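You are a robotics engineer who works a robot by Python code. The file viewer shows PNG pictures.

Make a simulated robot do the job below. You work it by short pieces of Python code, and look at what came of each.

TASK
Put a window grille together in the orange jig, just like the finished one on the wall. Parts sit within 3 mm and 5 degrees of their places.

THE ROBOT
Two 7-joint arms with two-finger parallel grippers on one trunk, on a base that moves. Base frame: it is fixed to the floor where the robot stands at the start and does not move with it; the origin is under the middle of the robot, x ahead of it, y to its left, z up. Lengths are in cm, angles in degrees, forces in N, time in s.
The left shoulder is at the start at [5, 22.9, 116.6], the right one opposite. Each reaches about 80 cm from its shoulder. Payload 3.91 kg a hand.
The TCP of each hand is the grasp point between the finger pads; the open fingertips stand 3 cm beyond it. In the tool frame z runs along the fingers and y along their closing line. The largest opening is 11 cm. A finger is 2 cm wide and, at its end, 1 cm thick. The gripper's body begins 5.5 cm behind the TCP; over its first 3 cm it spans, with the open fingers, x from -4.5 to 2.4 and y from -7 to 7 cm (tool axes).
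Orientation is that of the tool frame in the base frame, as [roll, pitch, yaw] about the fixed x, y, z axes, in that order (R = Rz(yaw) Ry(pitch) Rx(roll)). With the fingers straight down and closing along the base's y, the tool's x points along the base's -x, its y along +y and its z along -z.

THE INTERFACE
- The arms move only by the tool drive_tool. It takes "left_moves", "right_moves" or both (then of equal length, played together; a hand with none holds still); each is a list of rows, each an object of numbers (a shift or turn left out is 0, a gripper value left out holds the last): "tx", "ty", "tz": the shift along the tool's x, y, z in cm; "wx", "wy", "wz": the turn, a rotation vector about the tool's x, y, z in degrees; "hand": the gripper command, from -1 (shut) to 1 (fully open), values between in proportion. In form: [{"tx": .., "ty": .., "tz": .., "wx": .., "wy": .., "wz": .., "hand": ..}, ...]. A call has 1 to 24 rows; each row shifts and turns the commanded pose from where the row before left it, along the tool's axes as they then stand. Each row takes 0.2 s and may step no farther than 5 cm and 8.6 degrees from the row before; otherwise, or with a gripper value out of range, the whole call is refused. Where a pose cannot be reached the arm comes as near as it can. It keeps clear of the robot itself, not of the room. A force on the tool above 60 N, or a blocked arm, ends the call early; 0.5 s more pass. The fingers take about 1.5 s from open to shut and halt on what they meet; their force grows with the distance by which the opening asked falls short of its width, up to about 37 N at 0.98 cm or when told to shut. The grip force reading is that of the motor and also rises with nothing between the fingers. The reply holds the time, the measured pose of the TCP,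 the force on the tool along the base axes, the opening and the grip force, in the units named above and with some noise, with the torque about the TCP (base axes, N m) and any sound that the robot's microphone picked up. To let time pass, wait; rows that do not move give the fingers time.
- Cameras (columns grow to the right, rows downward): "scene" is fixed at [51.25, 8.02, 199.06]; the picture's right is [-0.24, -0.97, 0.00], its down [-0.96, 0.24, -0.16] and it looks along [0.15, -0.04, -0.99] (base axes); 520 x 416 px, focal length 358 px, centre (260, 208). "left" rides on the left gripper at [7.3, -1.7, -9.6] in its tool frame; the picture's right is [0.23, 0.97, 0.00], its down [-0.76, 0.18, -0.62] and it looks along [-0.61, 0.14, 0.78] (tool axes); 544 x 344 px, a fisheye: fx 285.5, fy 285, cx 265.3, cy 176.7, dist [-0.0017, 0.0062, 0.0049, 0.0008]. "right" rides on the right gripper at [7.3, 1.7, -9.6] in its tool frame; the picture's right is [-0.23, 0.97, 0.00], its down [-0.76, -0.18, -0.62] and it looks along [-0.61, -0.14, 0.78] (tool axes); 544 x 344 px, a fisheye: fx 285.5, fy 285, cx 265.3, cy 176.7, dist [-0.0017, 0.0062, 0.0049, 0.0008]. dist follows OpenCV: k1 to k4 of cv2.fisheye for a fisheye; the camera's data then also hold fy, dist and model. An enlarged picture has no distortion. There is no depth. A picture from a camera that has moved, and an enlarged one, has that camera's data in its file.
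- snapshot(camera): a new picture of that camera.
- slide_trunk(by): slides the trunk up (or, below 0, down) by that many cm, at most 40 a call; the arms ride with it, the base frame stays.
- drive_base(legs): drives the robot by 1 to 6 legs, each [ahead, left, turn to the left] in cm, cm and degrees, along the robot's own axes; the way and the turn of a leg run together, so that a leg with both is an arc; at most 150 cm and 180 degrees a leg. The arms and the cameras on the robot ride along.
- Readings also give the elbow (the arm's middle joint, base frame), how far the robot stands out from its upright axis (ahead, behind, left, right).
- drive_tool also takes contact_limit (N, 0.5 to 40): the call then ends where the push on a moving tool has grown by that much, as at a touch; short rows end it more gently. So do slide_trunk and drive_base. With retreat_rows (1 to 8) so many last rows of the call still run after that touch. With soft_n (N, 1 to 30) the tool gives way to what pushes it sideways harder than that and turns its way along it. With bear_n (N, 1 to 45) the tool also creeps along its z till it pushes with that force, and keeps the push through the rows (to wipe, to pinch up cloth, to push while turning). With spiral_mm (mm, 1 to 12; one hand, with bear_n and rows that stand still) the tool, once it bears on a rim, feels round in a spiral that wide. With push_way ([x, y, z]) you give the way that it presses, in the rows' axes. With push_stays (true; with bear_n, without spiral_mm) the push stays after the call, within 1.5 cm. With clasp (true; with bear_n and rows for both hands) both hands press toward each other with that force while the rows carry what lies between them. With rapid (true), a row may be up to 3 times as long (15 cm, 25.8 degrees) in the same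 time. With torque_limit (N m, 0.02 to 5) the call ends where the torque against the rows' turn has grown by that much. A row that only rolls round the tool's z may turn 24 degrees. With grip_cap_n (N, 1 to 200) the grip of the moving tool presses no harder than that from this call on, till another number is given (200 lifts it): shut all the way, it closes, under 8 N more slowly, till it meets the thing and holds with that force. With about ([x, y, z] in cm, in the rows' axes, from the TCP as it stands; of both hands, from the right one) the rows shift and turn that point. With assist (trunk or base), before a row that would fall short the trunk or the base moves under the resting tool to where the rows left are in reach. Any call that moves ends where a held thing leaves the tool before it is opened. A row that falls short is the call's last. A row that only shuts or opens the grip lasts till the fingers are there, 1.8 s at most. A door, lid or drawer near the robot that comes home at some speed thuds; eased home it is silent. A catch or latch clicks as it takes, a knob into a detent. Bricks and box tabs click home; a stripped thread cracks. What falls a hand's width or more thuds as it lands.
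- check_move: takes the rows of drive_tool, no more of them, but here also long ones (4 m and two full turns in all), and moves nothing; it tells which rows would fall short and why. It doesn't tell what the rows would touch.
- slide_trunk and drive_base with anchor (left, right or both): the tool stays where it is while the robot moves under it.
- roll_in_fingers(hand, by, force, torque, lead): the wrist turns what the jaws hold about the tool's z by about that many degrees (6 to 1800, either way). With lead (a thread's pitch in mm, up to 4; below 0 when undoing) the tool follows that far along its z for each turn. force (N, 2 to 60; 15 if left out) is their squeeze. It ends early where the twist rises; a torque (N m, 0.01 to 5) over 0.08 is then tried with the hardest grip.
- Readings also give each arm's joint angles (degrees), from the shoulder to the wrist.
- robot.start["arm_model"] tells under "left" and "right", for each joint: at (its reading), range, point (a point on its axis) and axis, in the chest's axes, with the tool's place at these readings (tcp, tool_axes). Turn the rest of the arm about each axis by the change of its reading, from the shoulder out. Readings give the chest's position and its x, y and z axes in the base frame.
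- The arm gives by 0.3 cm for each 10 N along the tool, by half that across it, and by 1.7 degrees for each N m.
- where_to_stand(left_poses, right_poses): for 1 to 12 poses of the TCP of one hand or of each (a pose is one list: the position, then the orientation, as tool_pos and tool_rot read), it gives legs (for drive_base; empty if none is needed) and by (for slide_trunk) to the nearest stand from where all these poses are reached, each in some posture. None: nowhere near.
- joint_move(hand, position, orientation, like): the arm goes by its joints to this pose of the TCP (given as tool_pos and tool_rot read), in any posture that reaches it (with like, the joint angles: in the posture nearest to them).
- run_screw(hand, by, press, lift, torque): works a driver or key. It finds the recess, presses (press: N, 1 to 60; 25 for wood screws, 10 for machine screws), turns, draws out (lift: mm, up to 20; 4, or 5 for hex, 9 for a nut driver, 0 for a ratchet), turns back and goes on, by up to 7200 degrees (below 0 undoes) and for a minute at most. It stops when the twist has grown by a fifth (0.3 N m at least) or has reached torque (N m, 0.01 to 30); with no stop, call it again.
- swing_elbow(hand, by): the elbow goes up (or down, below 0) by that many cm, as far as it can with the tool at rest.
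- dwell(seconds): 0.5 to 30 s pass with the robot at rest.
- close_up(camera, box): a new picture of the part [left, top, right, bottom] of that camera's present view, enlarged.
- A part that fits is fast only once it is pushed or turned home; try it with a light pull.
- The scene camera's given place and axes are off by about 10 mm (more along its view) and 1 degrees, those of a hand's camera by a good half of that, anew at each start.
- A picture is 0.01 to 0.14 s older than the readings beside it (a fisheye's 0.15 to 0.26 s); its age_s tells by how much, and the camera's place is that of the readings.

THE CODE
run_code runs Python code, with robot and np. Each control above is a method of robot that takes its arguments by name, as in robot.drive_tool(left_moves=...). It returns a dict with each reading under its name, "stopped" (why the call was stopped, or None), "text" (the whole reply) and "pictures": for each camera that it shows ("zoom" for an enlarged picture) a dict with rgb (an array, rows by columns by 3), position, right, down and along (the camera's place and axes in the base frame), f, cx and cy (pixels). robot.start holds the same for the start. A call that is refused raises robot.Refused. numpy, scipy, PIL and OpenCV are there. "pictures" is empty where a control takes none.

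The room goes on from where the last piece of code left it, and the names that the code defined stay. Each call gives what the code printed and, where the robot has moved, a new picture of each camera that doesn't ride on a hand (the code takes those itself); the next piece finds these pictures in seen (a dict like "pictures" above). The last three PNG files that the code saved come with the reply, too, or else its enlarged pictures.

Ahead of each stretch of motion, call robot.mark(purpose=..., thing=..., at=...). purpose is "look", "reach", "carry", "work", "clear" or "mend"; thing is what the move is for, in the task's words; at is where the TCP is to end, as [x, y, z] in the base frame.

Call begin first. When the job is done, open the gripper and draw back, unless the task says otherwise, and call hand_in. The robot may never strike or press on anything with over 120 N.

Request:
begin()

```text
The code runs in /workdir/runs/start0.
t: 0.0
left_tool_pos: [39.42, 13.88, 117.7]
left_tool_rot: [179.9, 0.0, 179.9]
left_contact_force: [0.4, -0.6, 0.0]
left_moment: [-0.05, 0.0, 0.06]
left_opening: 10.98
left_gripper_force: 0.1
left_joint angles: [130.5, 37.1, -102.7, 103.8, -56.2, 94.9, -115.4]
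left_elbow: [24.97, 39.93, 133.05]
right_tool_pos: [31.64, -15.4, 117.16]
right_tool_rot: [180.0, 0.0, -179.9]
right_contact_force: [0.3, -0.5, -0.1]
right_moment: [-0.03, 0.04, -0.02]
right_opening: 11.0
right_gripper_force: 0.0
right_joint angles: [102.1, 41.4, -62.0, 120.0, -61.8, 115.2, -92.6]
right_elbow: [28.71, -42.12, 122.7]
trunk travel left (down, up): [-38.6, 11.7]
robot x, y, heading: [0.27, -0.07, -0.1]
stands out: [43.8, 29.5, 46.5, 49.0]
chest position: [0.03, -0.02, 116.56]
chest axes: [[1.0, 0.0, 0.0], [0.0, 1.0, 0.0], [0.0, 0.0, 1.0]]
at 0 s; pictures: scene
```

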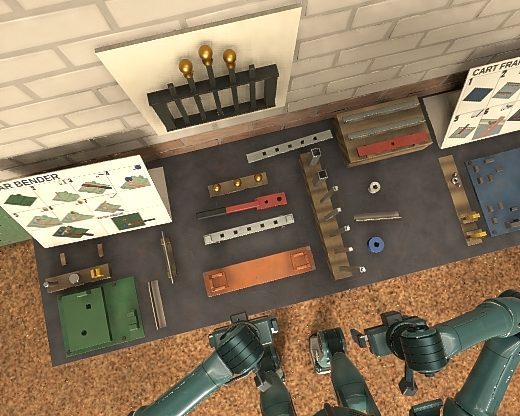

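```python
from PIL import Image
import os
print(robot.start.keys())
print(robot.start['pictures']['scene'].keys())
def save(p,name,scale=1):
    im=Image.fromarray(np.asarray(p['rgb']).astype(np.uint8))
    if scale!=1: im=im.resize((int(im.width*scale),int(im.height*scale)),Image.LANCZOS)
    im.save(name)
z1=robot.close_up(camera='scene',box=[130,30,300,150])
print(z1['text'])
z1=z1['pictures']['zoom'];print(z1['rgb'].shape)
save(z1,'z1.png')
z2=robot.close_up(camera='scene',box=[180,150,330,310])['pictures']['zoom'];save(z2,'z2.png')
z3=robot.close_up(camera='scene',box=[280,120,420,290])['pictures']['zoom'];save(z3,'z3.png')
```

```text
dict_keys(['stopped', 'text', 't', 'left_tool_pos', 'left_tool_rot', 'left_contact_force', 'left_moment', 'left_opening', 'left_gripper_force', 'left_joint angles', 'left_elbow', 'right_tool_pos', 'right_tool_rot', 'right_contact_force', 'right_moment', 'right_opening', 'right_gripper_force', 'right_joint angles', 'right_elbow', 'trunk travel left (down, up)', 'robot x, y, heading', 'stands out', 'chest position', 'chest axes', 'pictures', 'arm_model'])
dict_keys(['position', 'right', 'down', 'along', 'f', 'cx', 'cy', 'age_s', 'rgb'])
3.06 times; it has an f, cx and cy of its own
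(416, 520, 3)
at 0 s; pictures: z1.png, z2.png, z3.png
```

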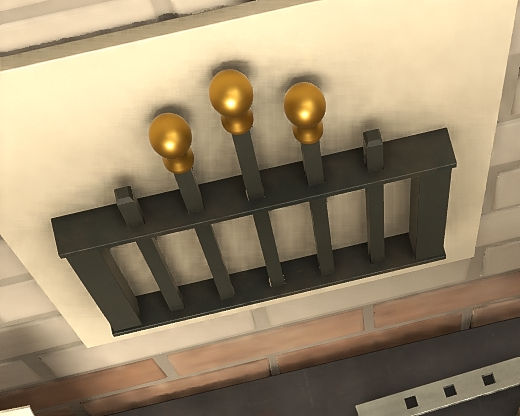

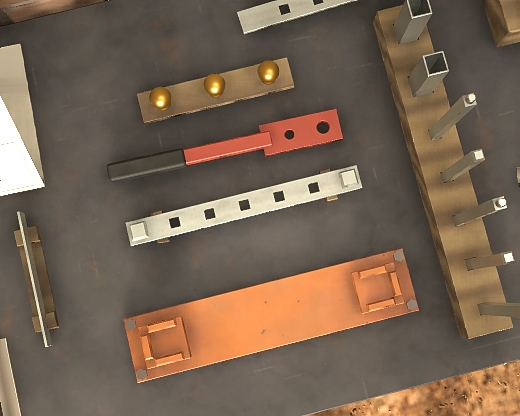

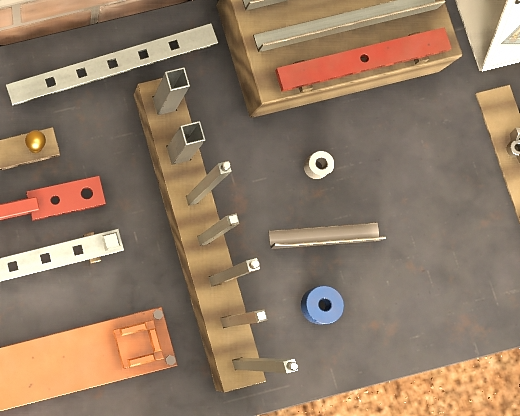

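```python
def zoom(cam,box,name=None,scale=2):
    z=robot.close_up(camera=cam,box=box)['pictures']['zoom']
    if name: save(z,name,scale)
    return z
za=zoom('scene',[195,215,285,300],'za.png')
zb=zoom('scene',[250,205,340,290],'zb.png')
zc=zoom('scene',[240,110,340,190],'zc.png')
```

```text
at 0 s; pictures: za.png, zb.png, zc.png
```

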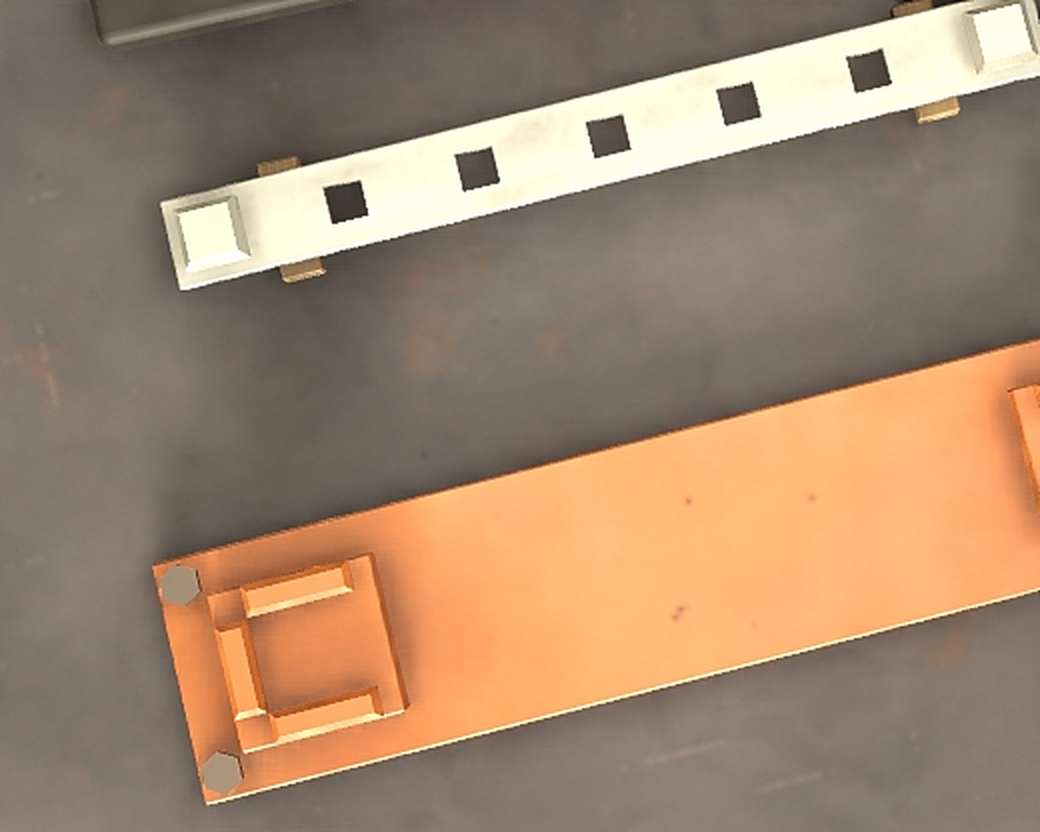

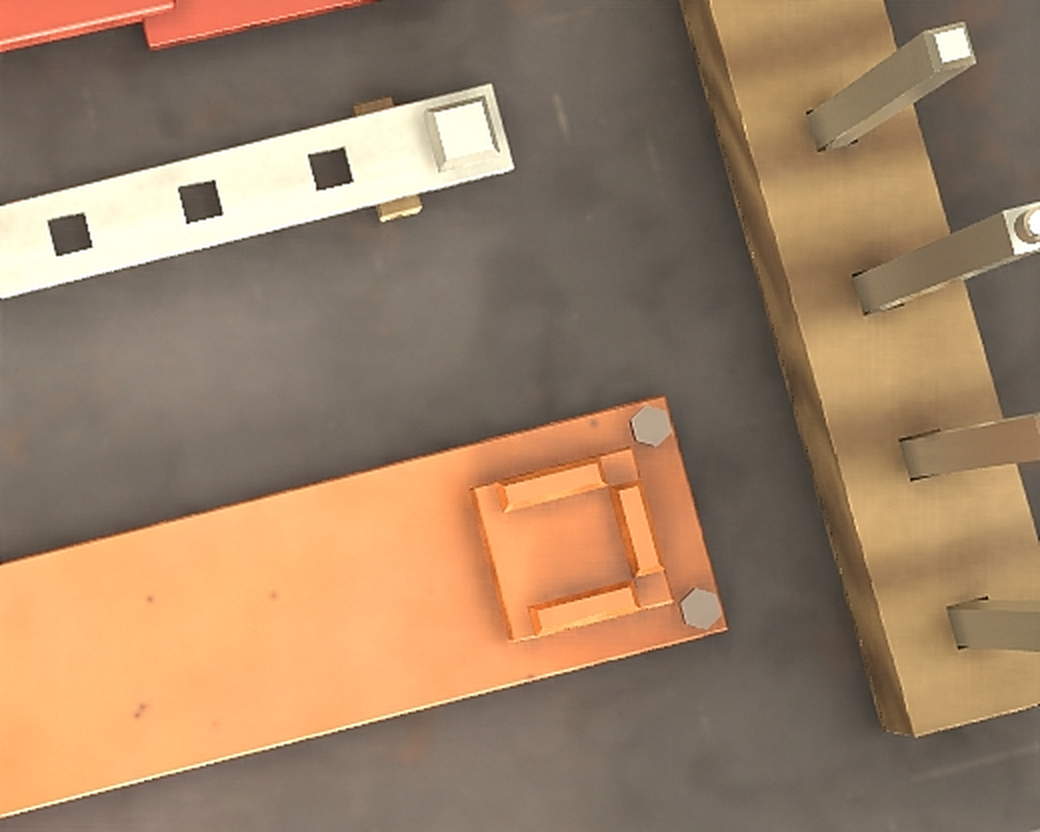

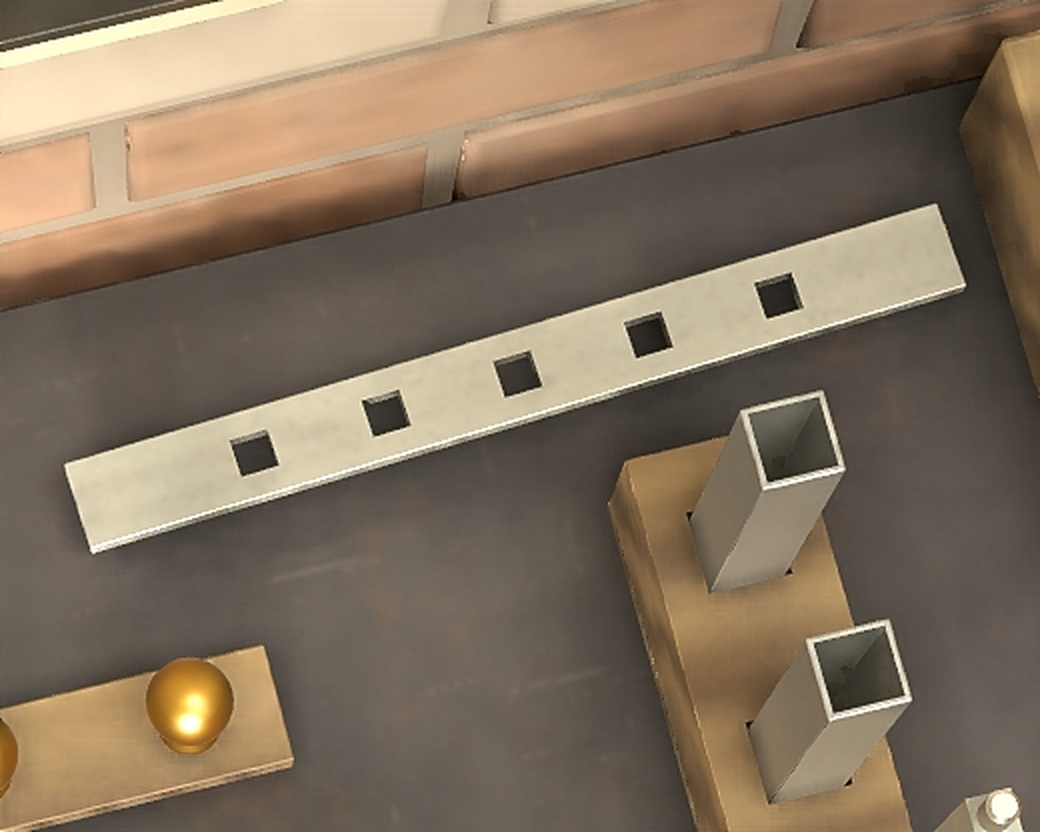

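```python
zd=zoom('scene',[290,140,376,209],'zd.png')
ze=zoom('scene',[300,200,386,286],'ze.png')
zf=zoom('scene',[195,150,281,219],'zf.png')
```

```text
at 0 s; pictures: zd.png, ze.png, zf.png
```

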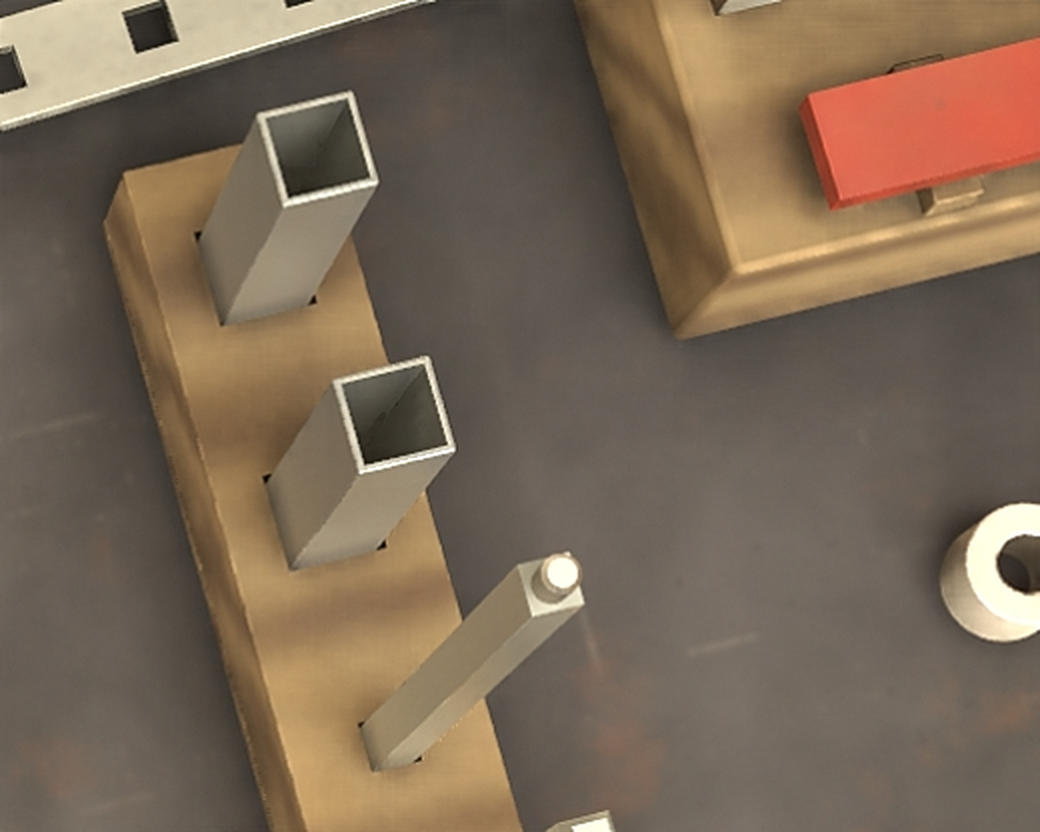

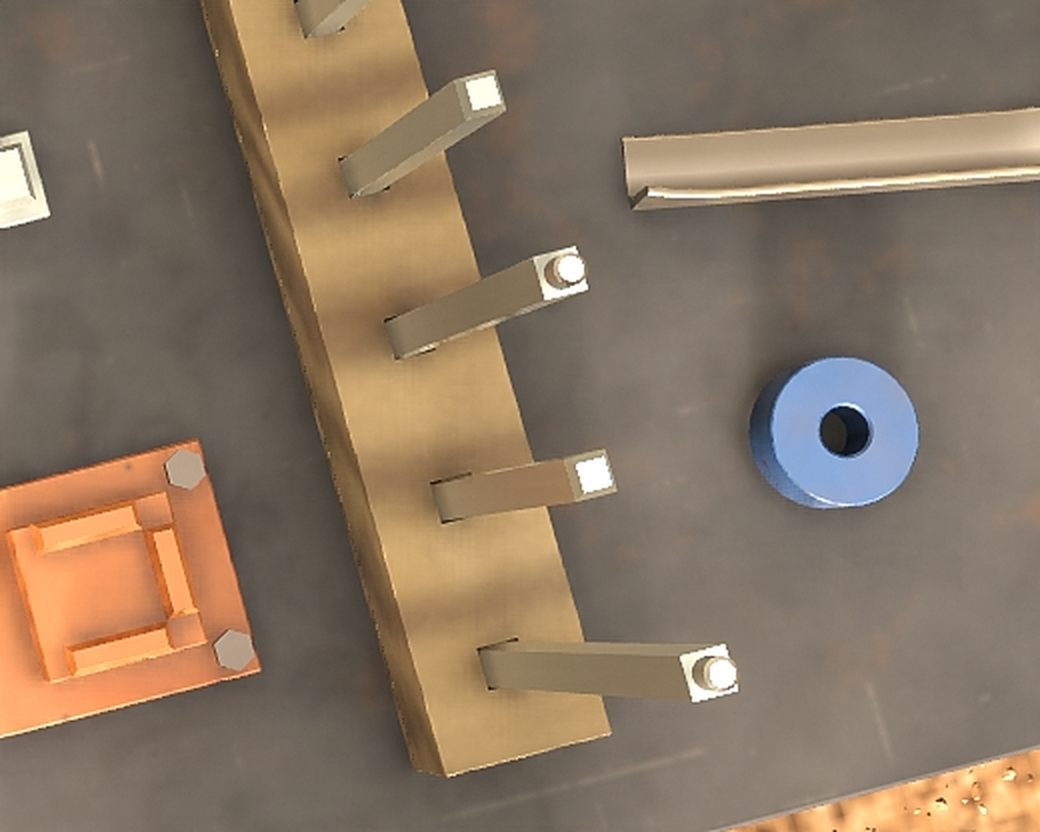

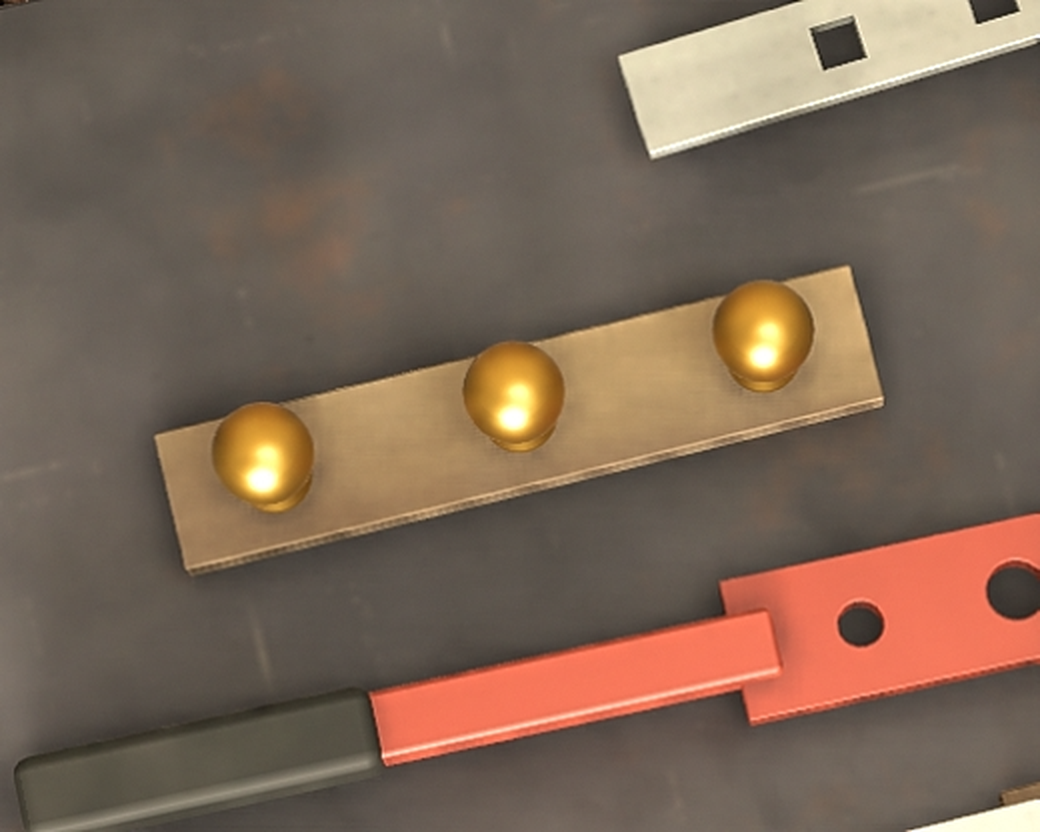

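```python
zg=zoom('scene',[135,70,221,139],'zg.png')
zh=zoom('scene',[205,52,291,121],'zh.png')
zi=zoom('scene',[165,35,251,104],'zi.png')
```

```text
at 0 s; pictures: zg.png, zh.png, zi.png
```

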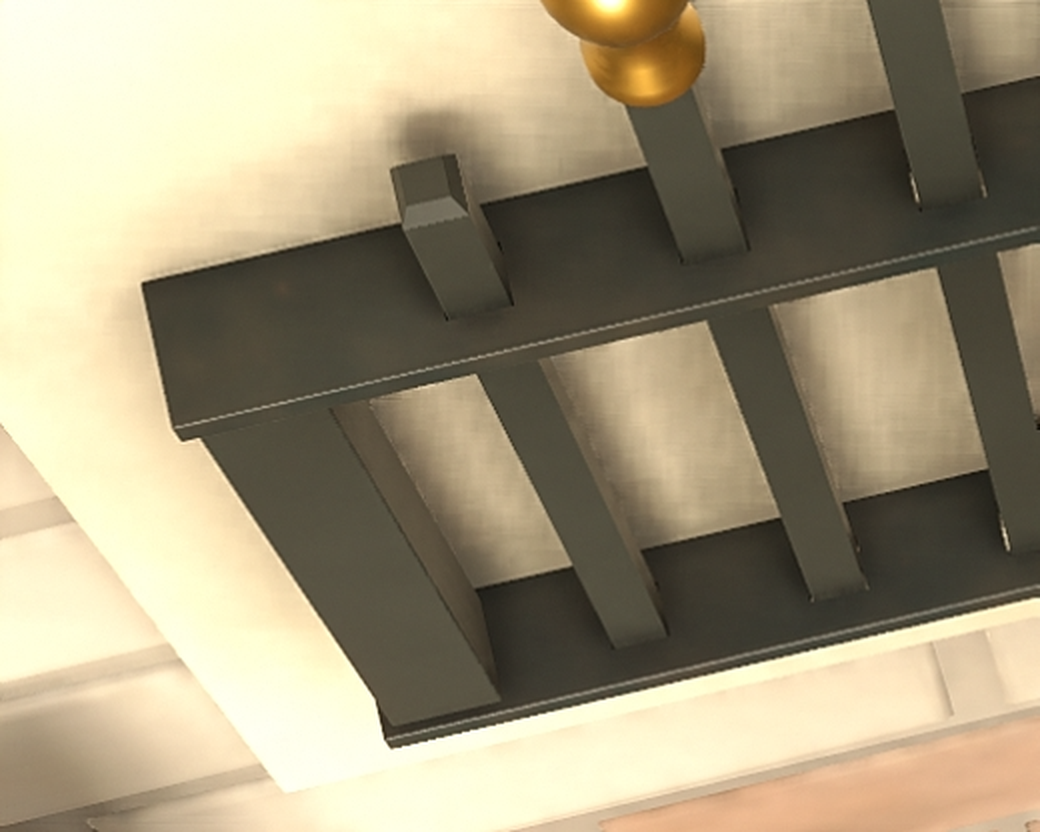

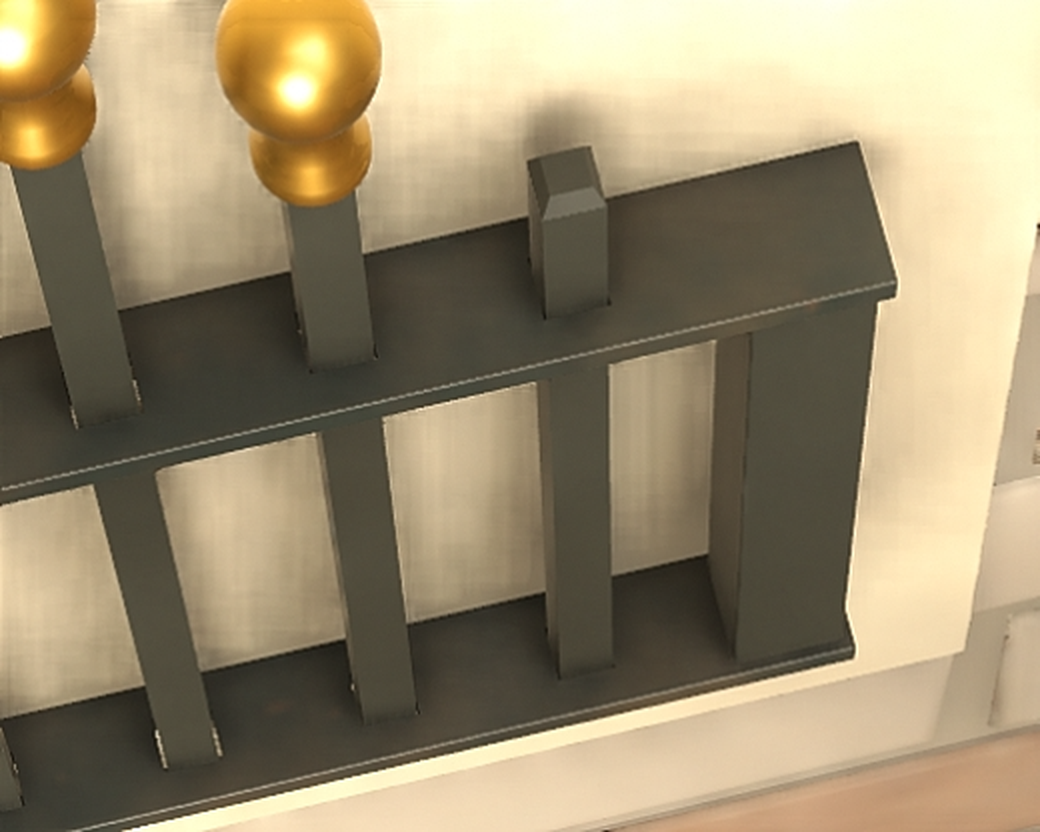

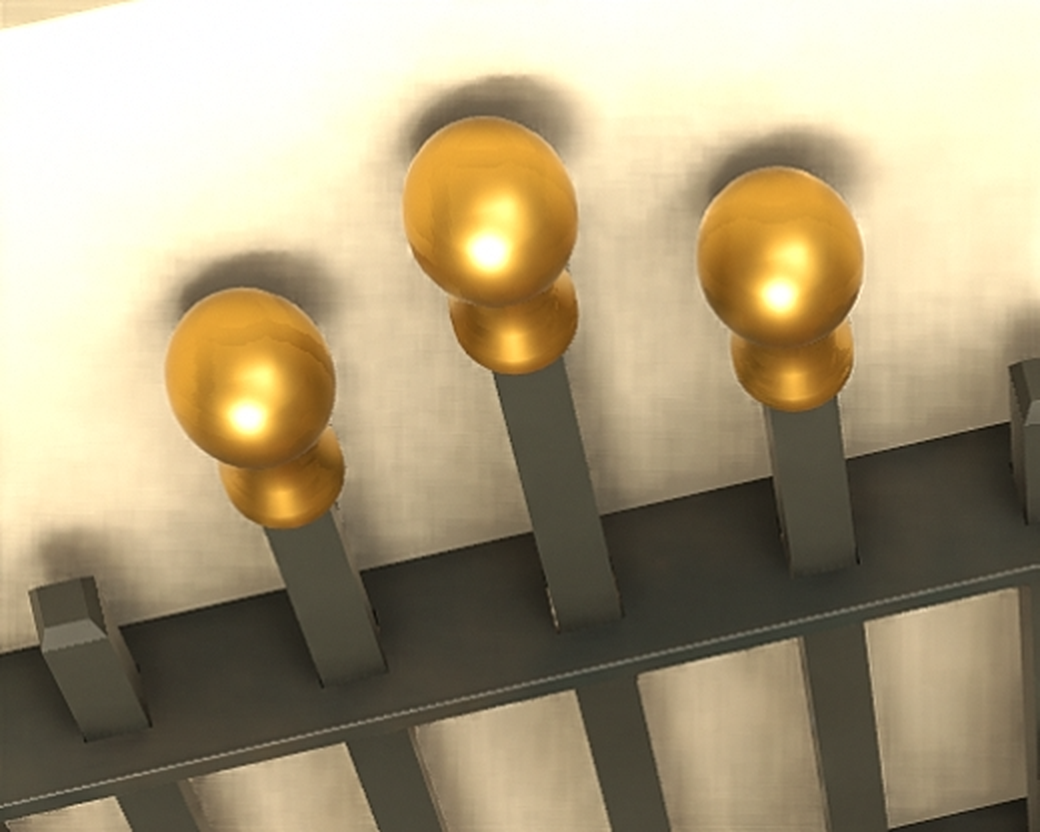

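```python
L0=robot.snapshot(camera='left')['pictures']['left'];save(L0,'L0.png',2)
R0=robot.snapshot(camera='right')['pictures']['right'];save(R0,'R0.png',2)
S0=robot.snapshot(camera='scene')['pictures']['scene'];save(S0,'S0.png',2)
for p in (L0,R0,S0,za):
    print({k:v for k,v in p.items() if k!='rgb'})
print(robot.start['arm_model'])
```

```text
{'position': array([ 32.03,  11.91, 127.21]), 'right': array([-2.274e-01,  9.738e-01,  5.000e-04]), 'down': array([0.7622, 0.1777, 0.6224]), 'along': array([ 0.6061,  0.1419, -0.7827]), 'f': 285.5, 'cx': 265.3, 'cy': 176.7, 'fy': 285.0, 'dist': array([-0.0017,  0.0062,  0.0049,  0.0008]), 'model': 'fisheye', 'age_s': 0.184}
{'position': array([ 24.64, -13.68, 126.9 ]), 'right': array([ 2.265e-01,  9.740e-01, -4.000e-04]), 'down': array([ 0.7615, -0.1769,  0.6235]), 'along': array([ 0.6072, -0.1416, -0.7819]), 'f': 285.5, 'cx': 265.3, 'cy': 176.7, 'fy': 285.0, 'dist': array([-0.0017,  0.0062,  0.0049,  0.0008]), 'model': 'fisheye', 'age_s': 0.196}
{'position': array([ 51.25,   8.02, 199.06]), 'right': array([-0.2447, -0.9696,  0.    ]), 'down': array([-0.9578,  0.2417, -0.1556]), 'along': array([ 0.1508, -0.0381, -0.9878]), 'f': 357.8, 'cx': 260.0, 'cy': 208.0, 'age_s': 0.029}
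{'position': array([ 51.25,   8.02, 199.06]), 'right': array([-0.2447, -0.9696,  0.    ]), 'down': array([-0.9578,  0.2417, -0.1556]), 'along': array([ 0.1508, -0.0381, -0.9878]), 'f': 1751.3, 'cx': 357.9, 'cy': -34.3, 'age_s': 0.029}
{'left': {'at': [130.51, 37.1, -102.71, 103.84, -56.19, 94.85, -115.44], 'range': [[-66.0, 170.0], [-23.0, 147.0], [-147.0, 147.0], [2.0, 144.0], [-164.0, 164.0], [-115.0, 115.0], [-172.0, 172.0]], 'point': [[5.0, 16.46, 0.0], [5.0, 22.9, 0.0], [10.64, 28.51, 4.82], [24.98, 40.04, 16.49], [30.55, 32.21, 18.41], [39.28, 13.85, 20.14], [39.28, 13.85, 14.64]], 'axis': [[0.0, -1.0, 0.0], [-0.6496, 0.0, 0.7603], [-0.6064, -0.6032, -0.5181], [0.5327, 0.1755, -0.8279], [-0.4281, 0.8997, -0.0847], [0.903, 0.4297, 0.0], [-0.0001, 0.0001, 1.0]], 'slides': [False, False, False, False, False, False, False], 'tcp': [39.28, 13.85, 1.14], 'tool_axes': [[-1.0, -0.0001, -0.0001], [-0.0001, 1.0, -0.0001], [0.0001, -0.0001, -1.0]]}, 'right': {'at': [102.11, 41.37, -61.97, 120.0, -61.81, 115.16, -92.64], 'range': [[-66.0, 170.0], [-23.0, 147.0], [-147.0, 147.0], [2.0, 144.0], [-164.0, 164.0], [-115.0, 115.0], [-172.0, 172.0]], 'point': [[5.0, -16.46, 0.0], [5.0, -22.9, 0.0], [11.82, -29.05, 1.46], [28.69, -42.06, 6.04], [30.83, -33.87, 10.98], [31.68, -15.42, 19.65], [31.68, -15.42, 14.15]], 'axis': [[0.0, -1.0, 0.0], [0.2098, 0.0, -0.9778], [0.7338, -0.6609, 0.1574], [-0.4888, -0.3527, 0.7979], [0.0417, 0.9041, 0.4252], [-0.9989, 0.0459, 0.0004], [-0.0004, 0.0, -1.0]], 'slides': [False, False, False, False, False, False, False], 'tcp': [31.68, -15.42, 0.65], 'tool_axes': [[-1.0, -0.0001, 0.0004], [-0.0001, 1.0, 0.0], [-0.0004, 0.0, -1.0]]}}
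at 0 s; pictures: L0.png, R0.png, S0.png
```

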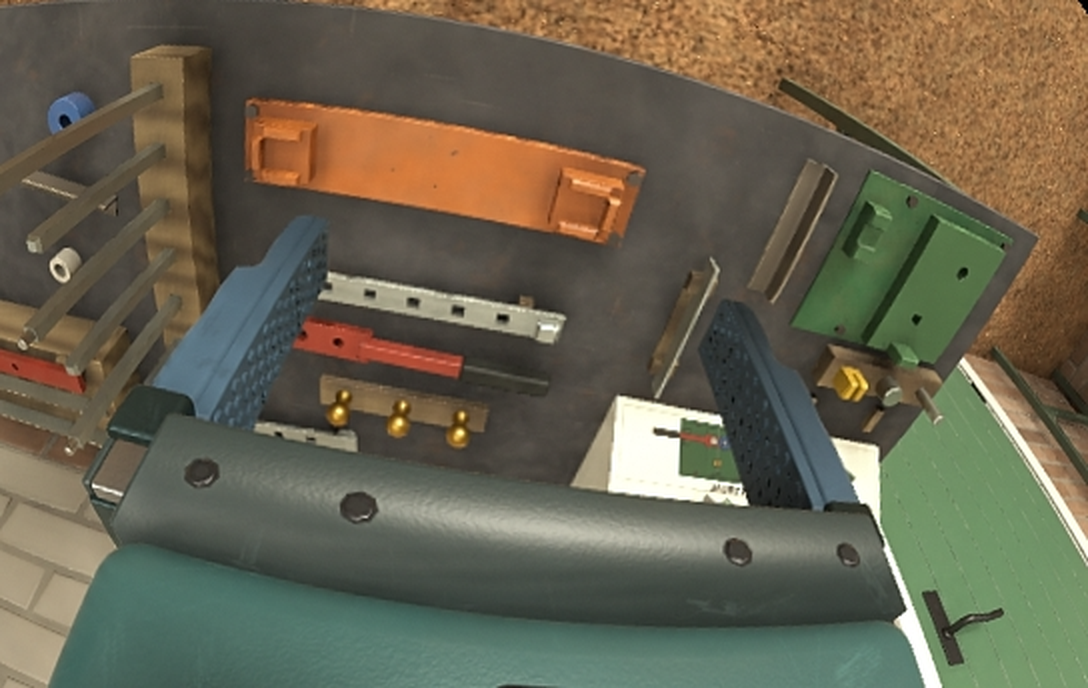

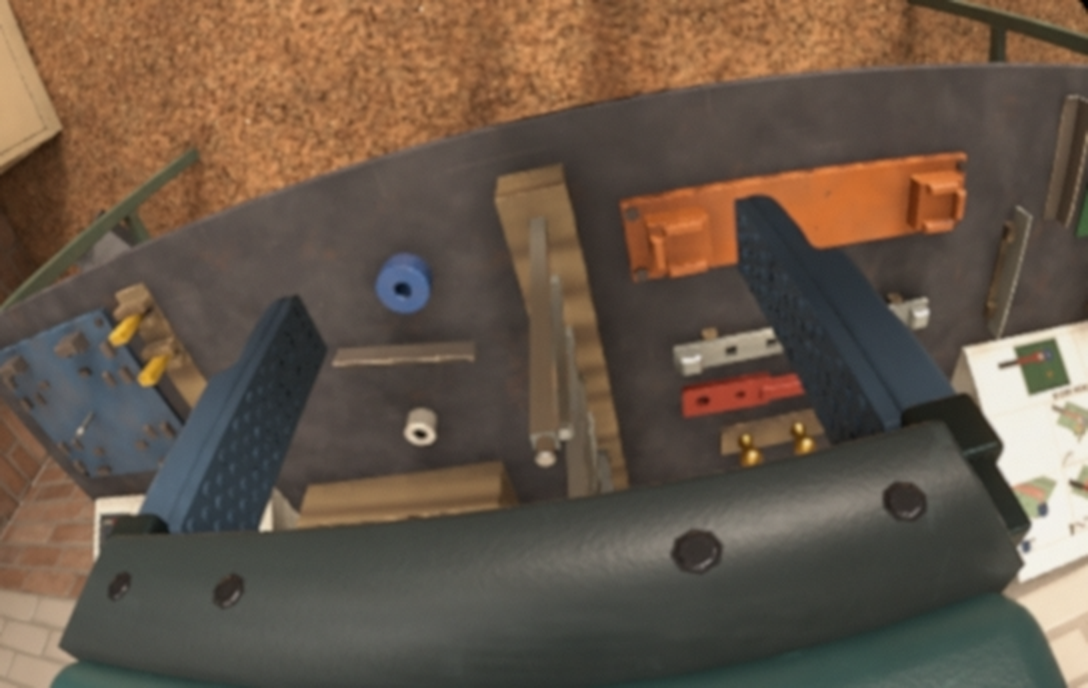

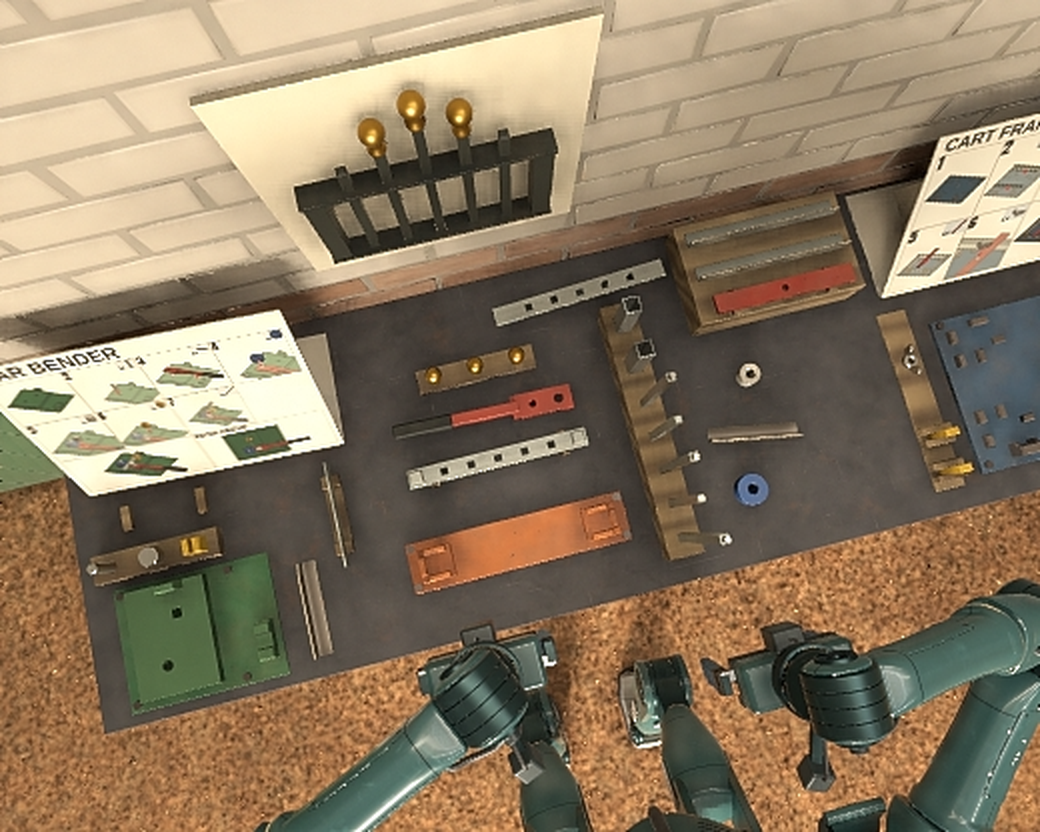

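```python
La=zoom('left',[110,35,230,115],'La.png')
Lb=zoom('left',[230,70,350,180],'Lb.png')
Lc=zoom('left',[120,125,260,235],'Lc.png')
for p in (La,Lb,Lc):
    print({k:v for k,v in p.items() if k!='rgb'},p['rgb'].shape)
```

```text
{'position': array([ 32.03,  11.91, 127.21]), 'right': array([-2.274e-01,  9.738e-01,  5.000e-04]), 'down': array([0.7622, 0.1777, 0.6224]), 'along': array([ 0.6061,  0.1419, -0.7827]), 'f': 1003.7, 'cx': 670.4, 'cy': 689.4, 'age_s': 0.184} (544, 544, 3)
{'position': array([ 32.03,  11.91, 127.21]), 'right': array([-2.274e-01,  9.738e-01,  5.000e-04]), 'down': array([0.7622, 0.1777, 0.6224]), 'along': array([ 0.6061,  0.1419, -0.7827]), 'f': 1202.7, 'cx': 156.9, 'cy': 508.8, 'age_s': 0.184} (544, 544, 3)
{'position': array([ 32.03,  11.91, 127.21]), 'right': array([-2.274e-01,  9.738e-01,  5.000e-04]), 'down': array([0.7622, 0.1777, 0.6224]), 'along': array([ 0.6061,  0.1419, -0.7827]), 'f': 992.2, 'cx': 562.1, 'cy': 258.6, 'age_s': 0.184} (544, 544, 3)
at 0 s; pictures: La.png, Lb.png, Lc.png
```

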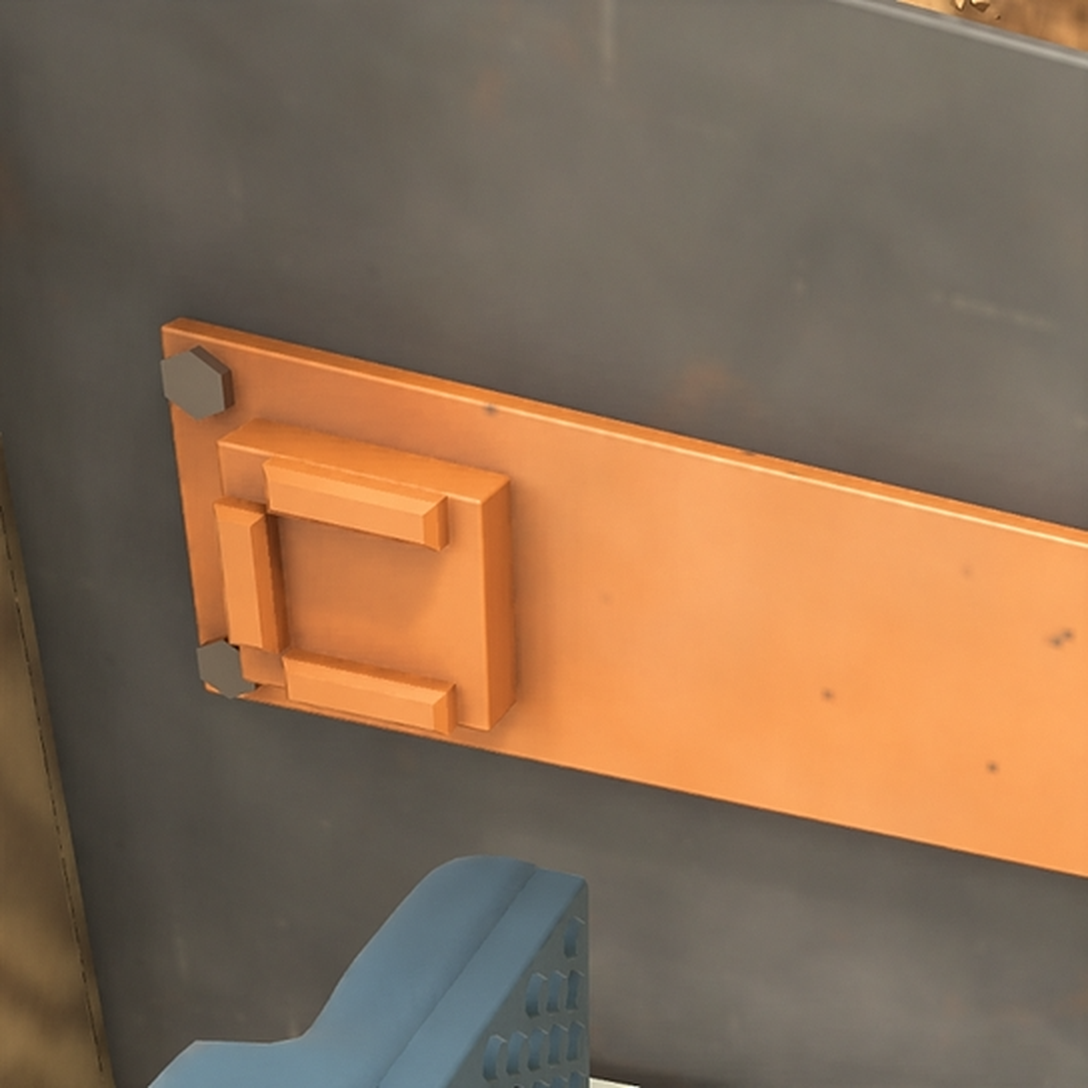

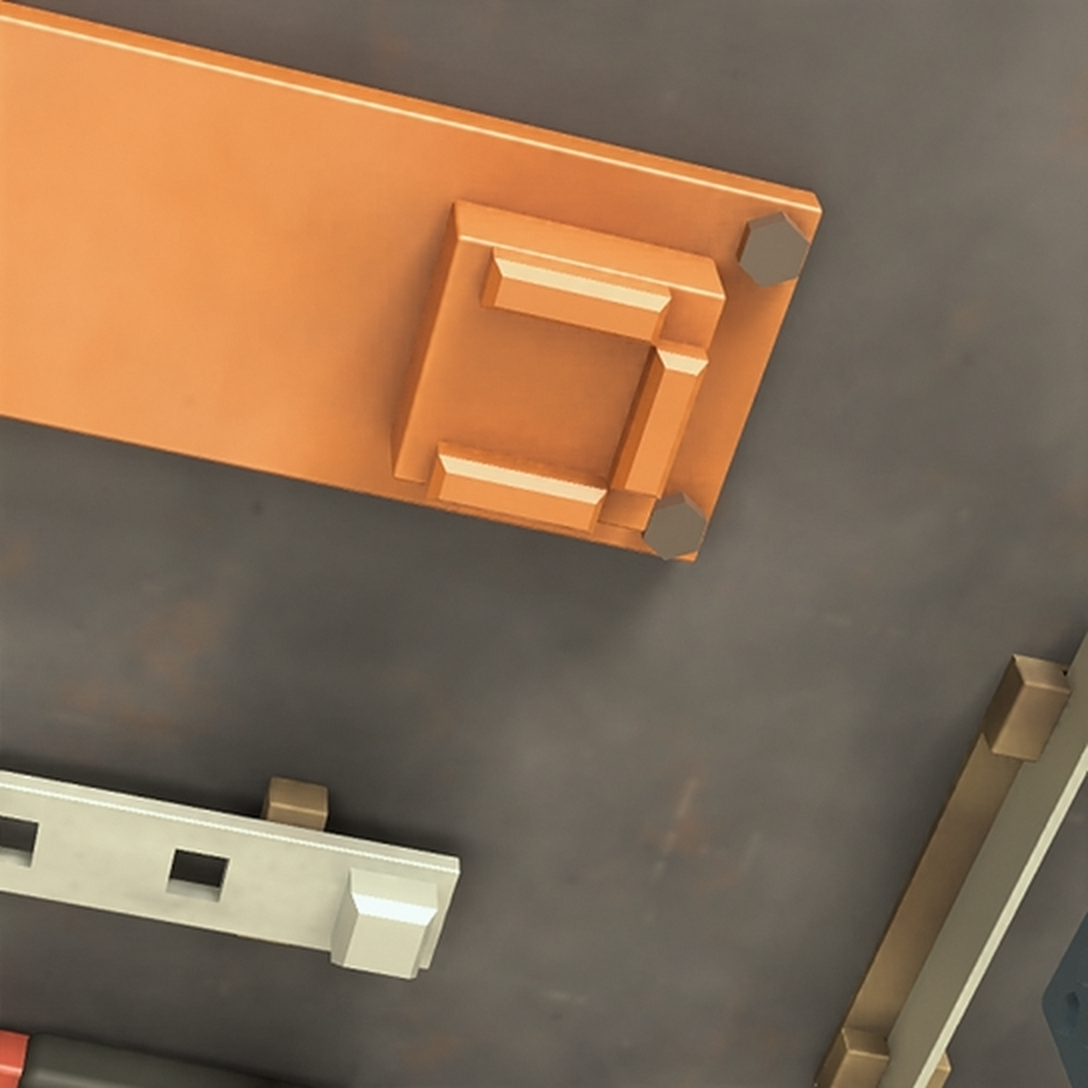

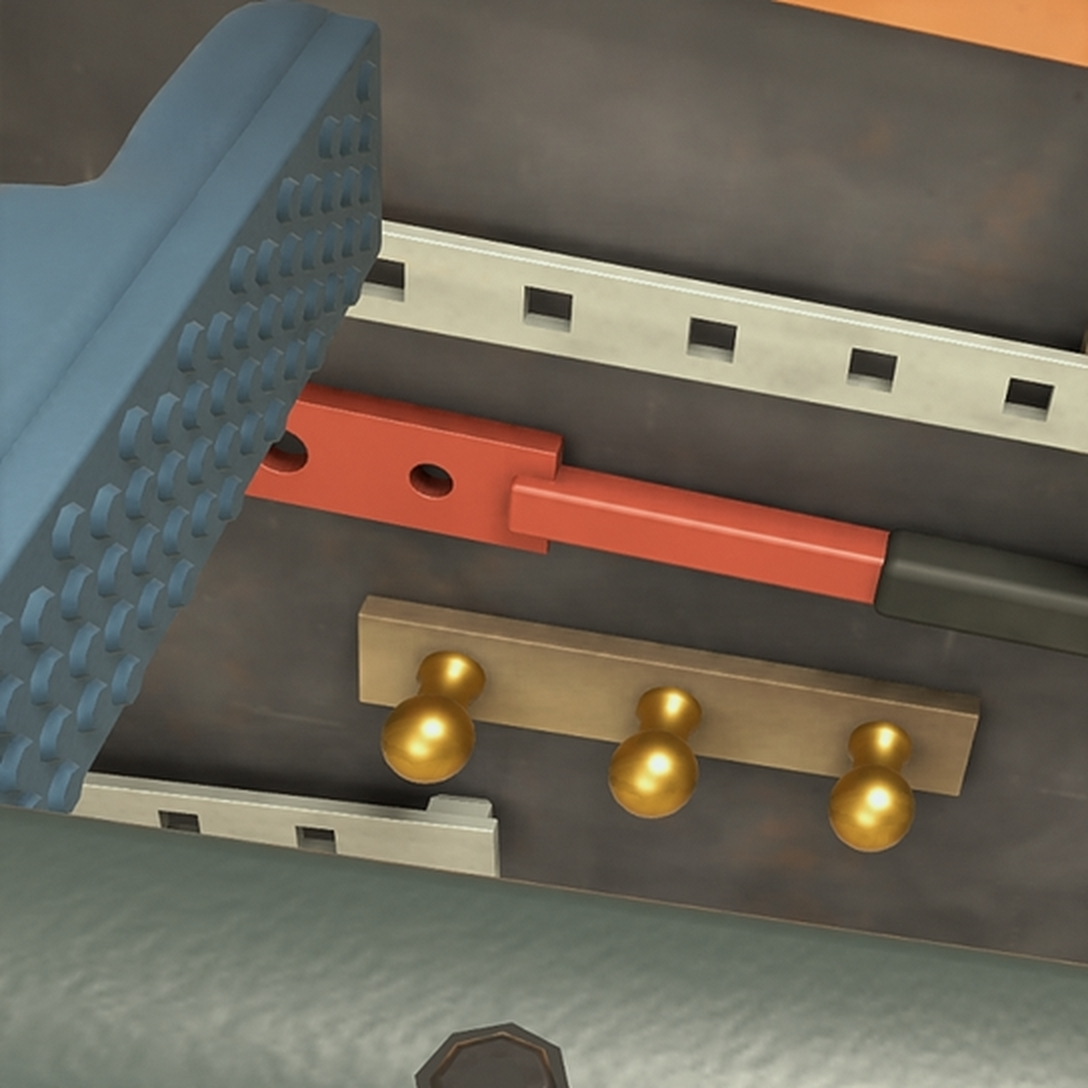

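```python
Ld=zoom('left',[0,15,130,240],'Ld.png')
Ra=zoom('right',[220,70,380,255],'Ra.png')
Rb=zoom('right',[400,60,520,180],'Rb.png')
for p in (Ld,Ra,Rb):
    print({k:v for k,v in p.items() if k!='rgb'},p['rgb'].shape)
```

```text
{'position': array([ 32.03,  11.91, 127.21]), 'right': array([-2.274e-01,  9.738e-01,  5.000e-04]), 'down': array([0.7622, 0.1777, 0.6224]), 'along': array([ 0.6061,  0.1419, -0.7827]), 'f': 424.3, 'cx': 714.6, 'cy': 406.4, 'age_s': 0.184} (544, 544, 3)
{'position': array([ 24.64, -13.68, 126.9 ]), 'right': array([ 2.265e-01,  9.740e-01, -4.000e-04]), 'down': array([ 0.7615, -0.1769,  0.6235]), 'along': array([ 0.6072, -0.1416, -0.7819]), 'f': 759.9, 'cx': 165.5, 'cy': 316.8, 'age_s': 0.196} (544, 544, 3)
{'position': array([ 24.64, -13.68, 126.9 ]), 'right': array([ 2.265e-01,  9.740e-01, -4.000e-04]), 'down': array([ 0.7615, -0.1769,  0.6235]), 'along': array([ 0.6072, -0.1416, -0.7819]), 'f': 659.5, 'cx': -336.8, 'cy': 468.6, 'age_s': 0.196} (544, 544, 3)
at 0 s; pictures: Ld.png, Ra.png, Rb.png
```

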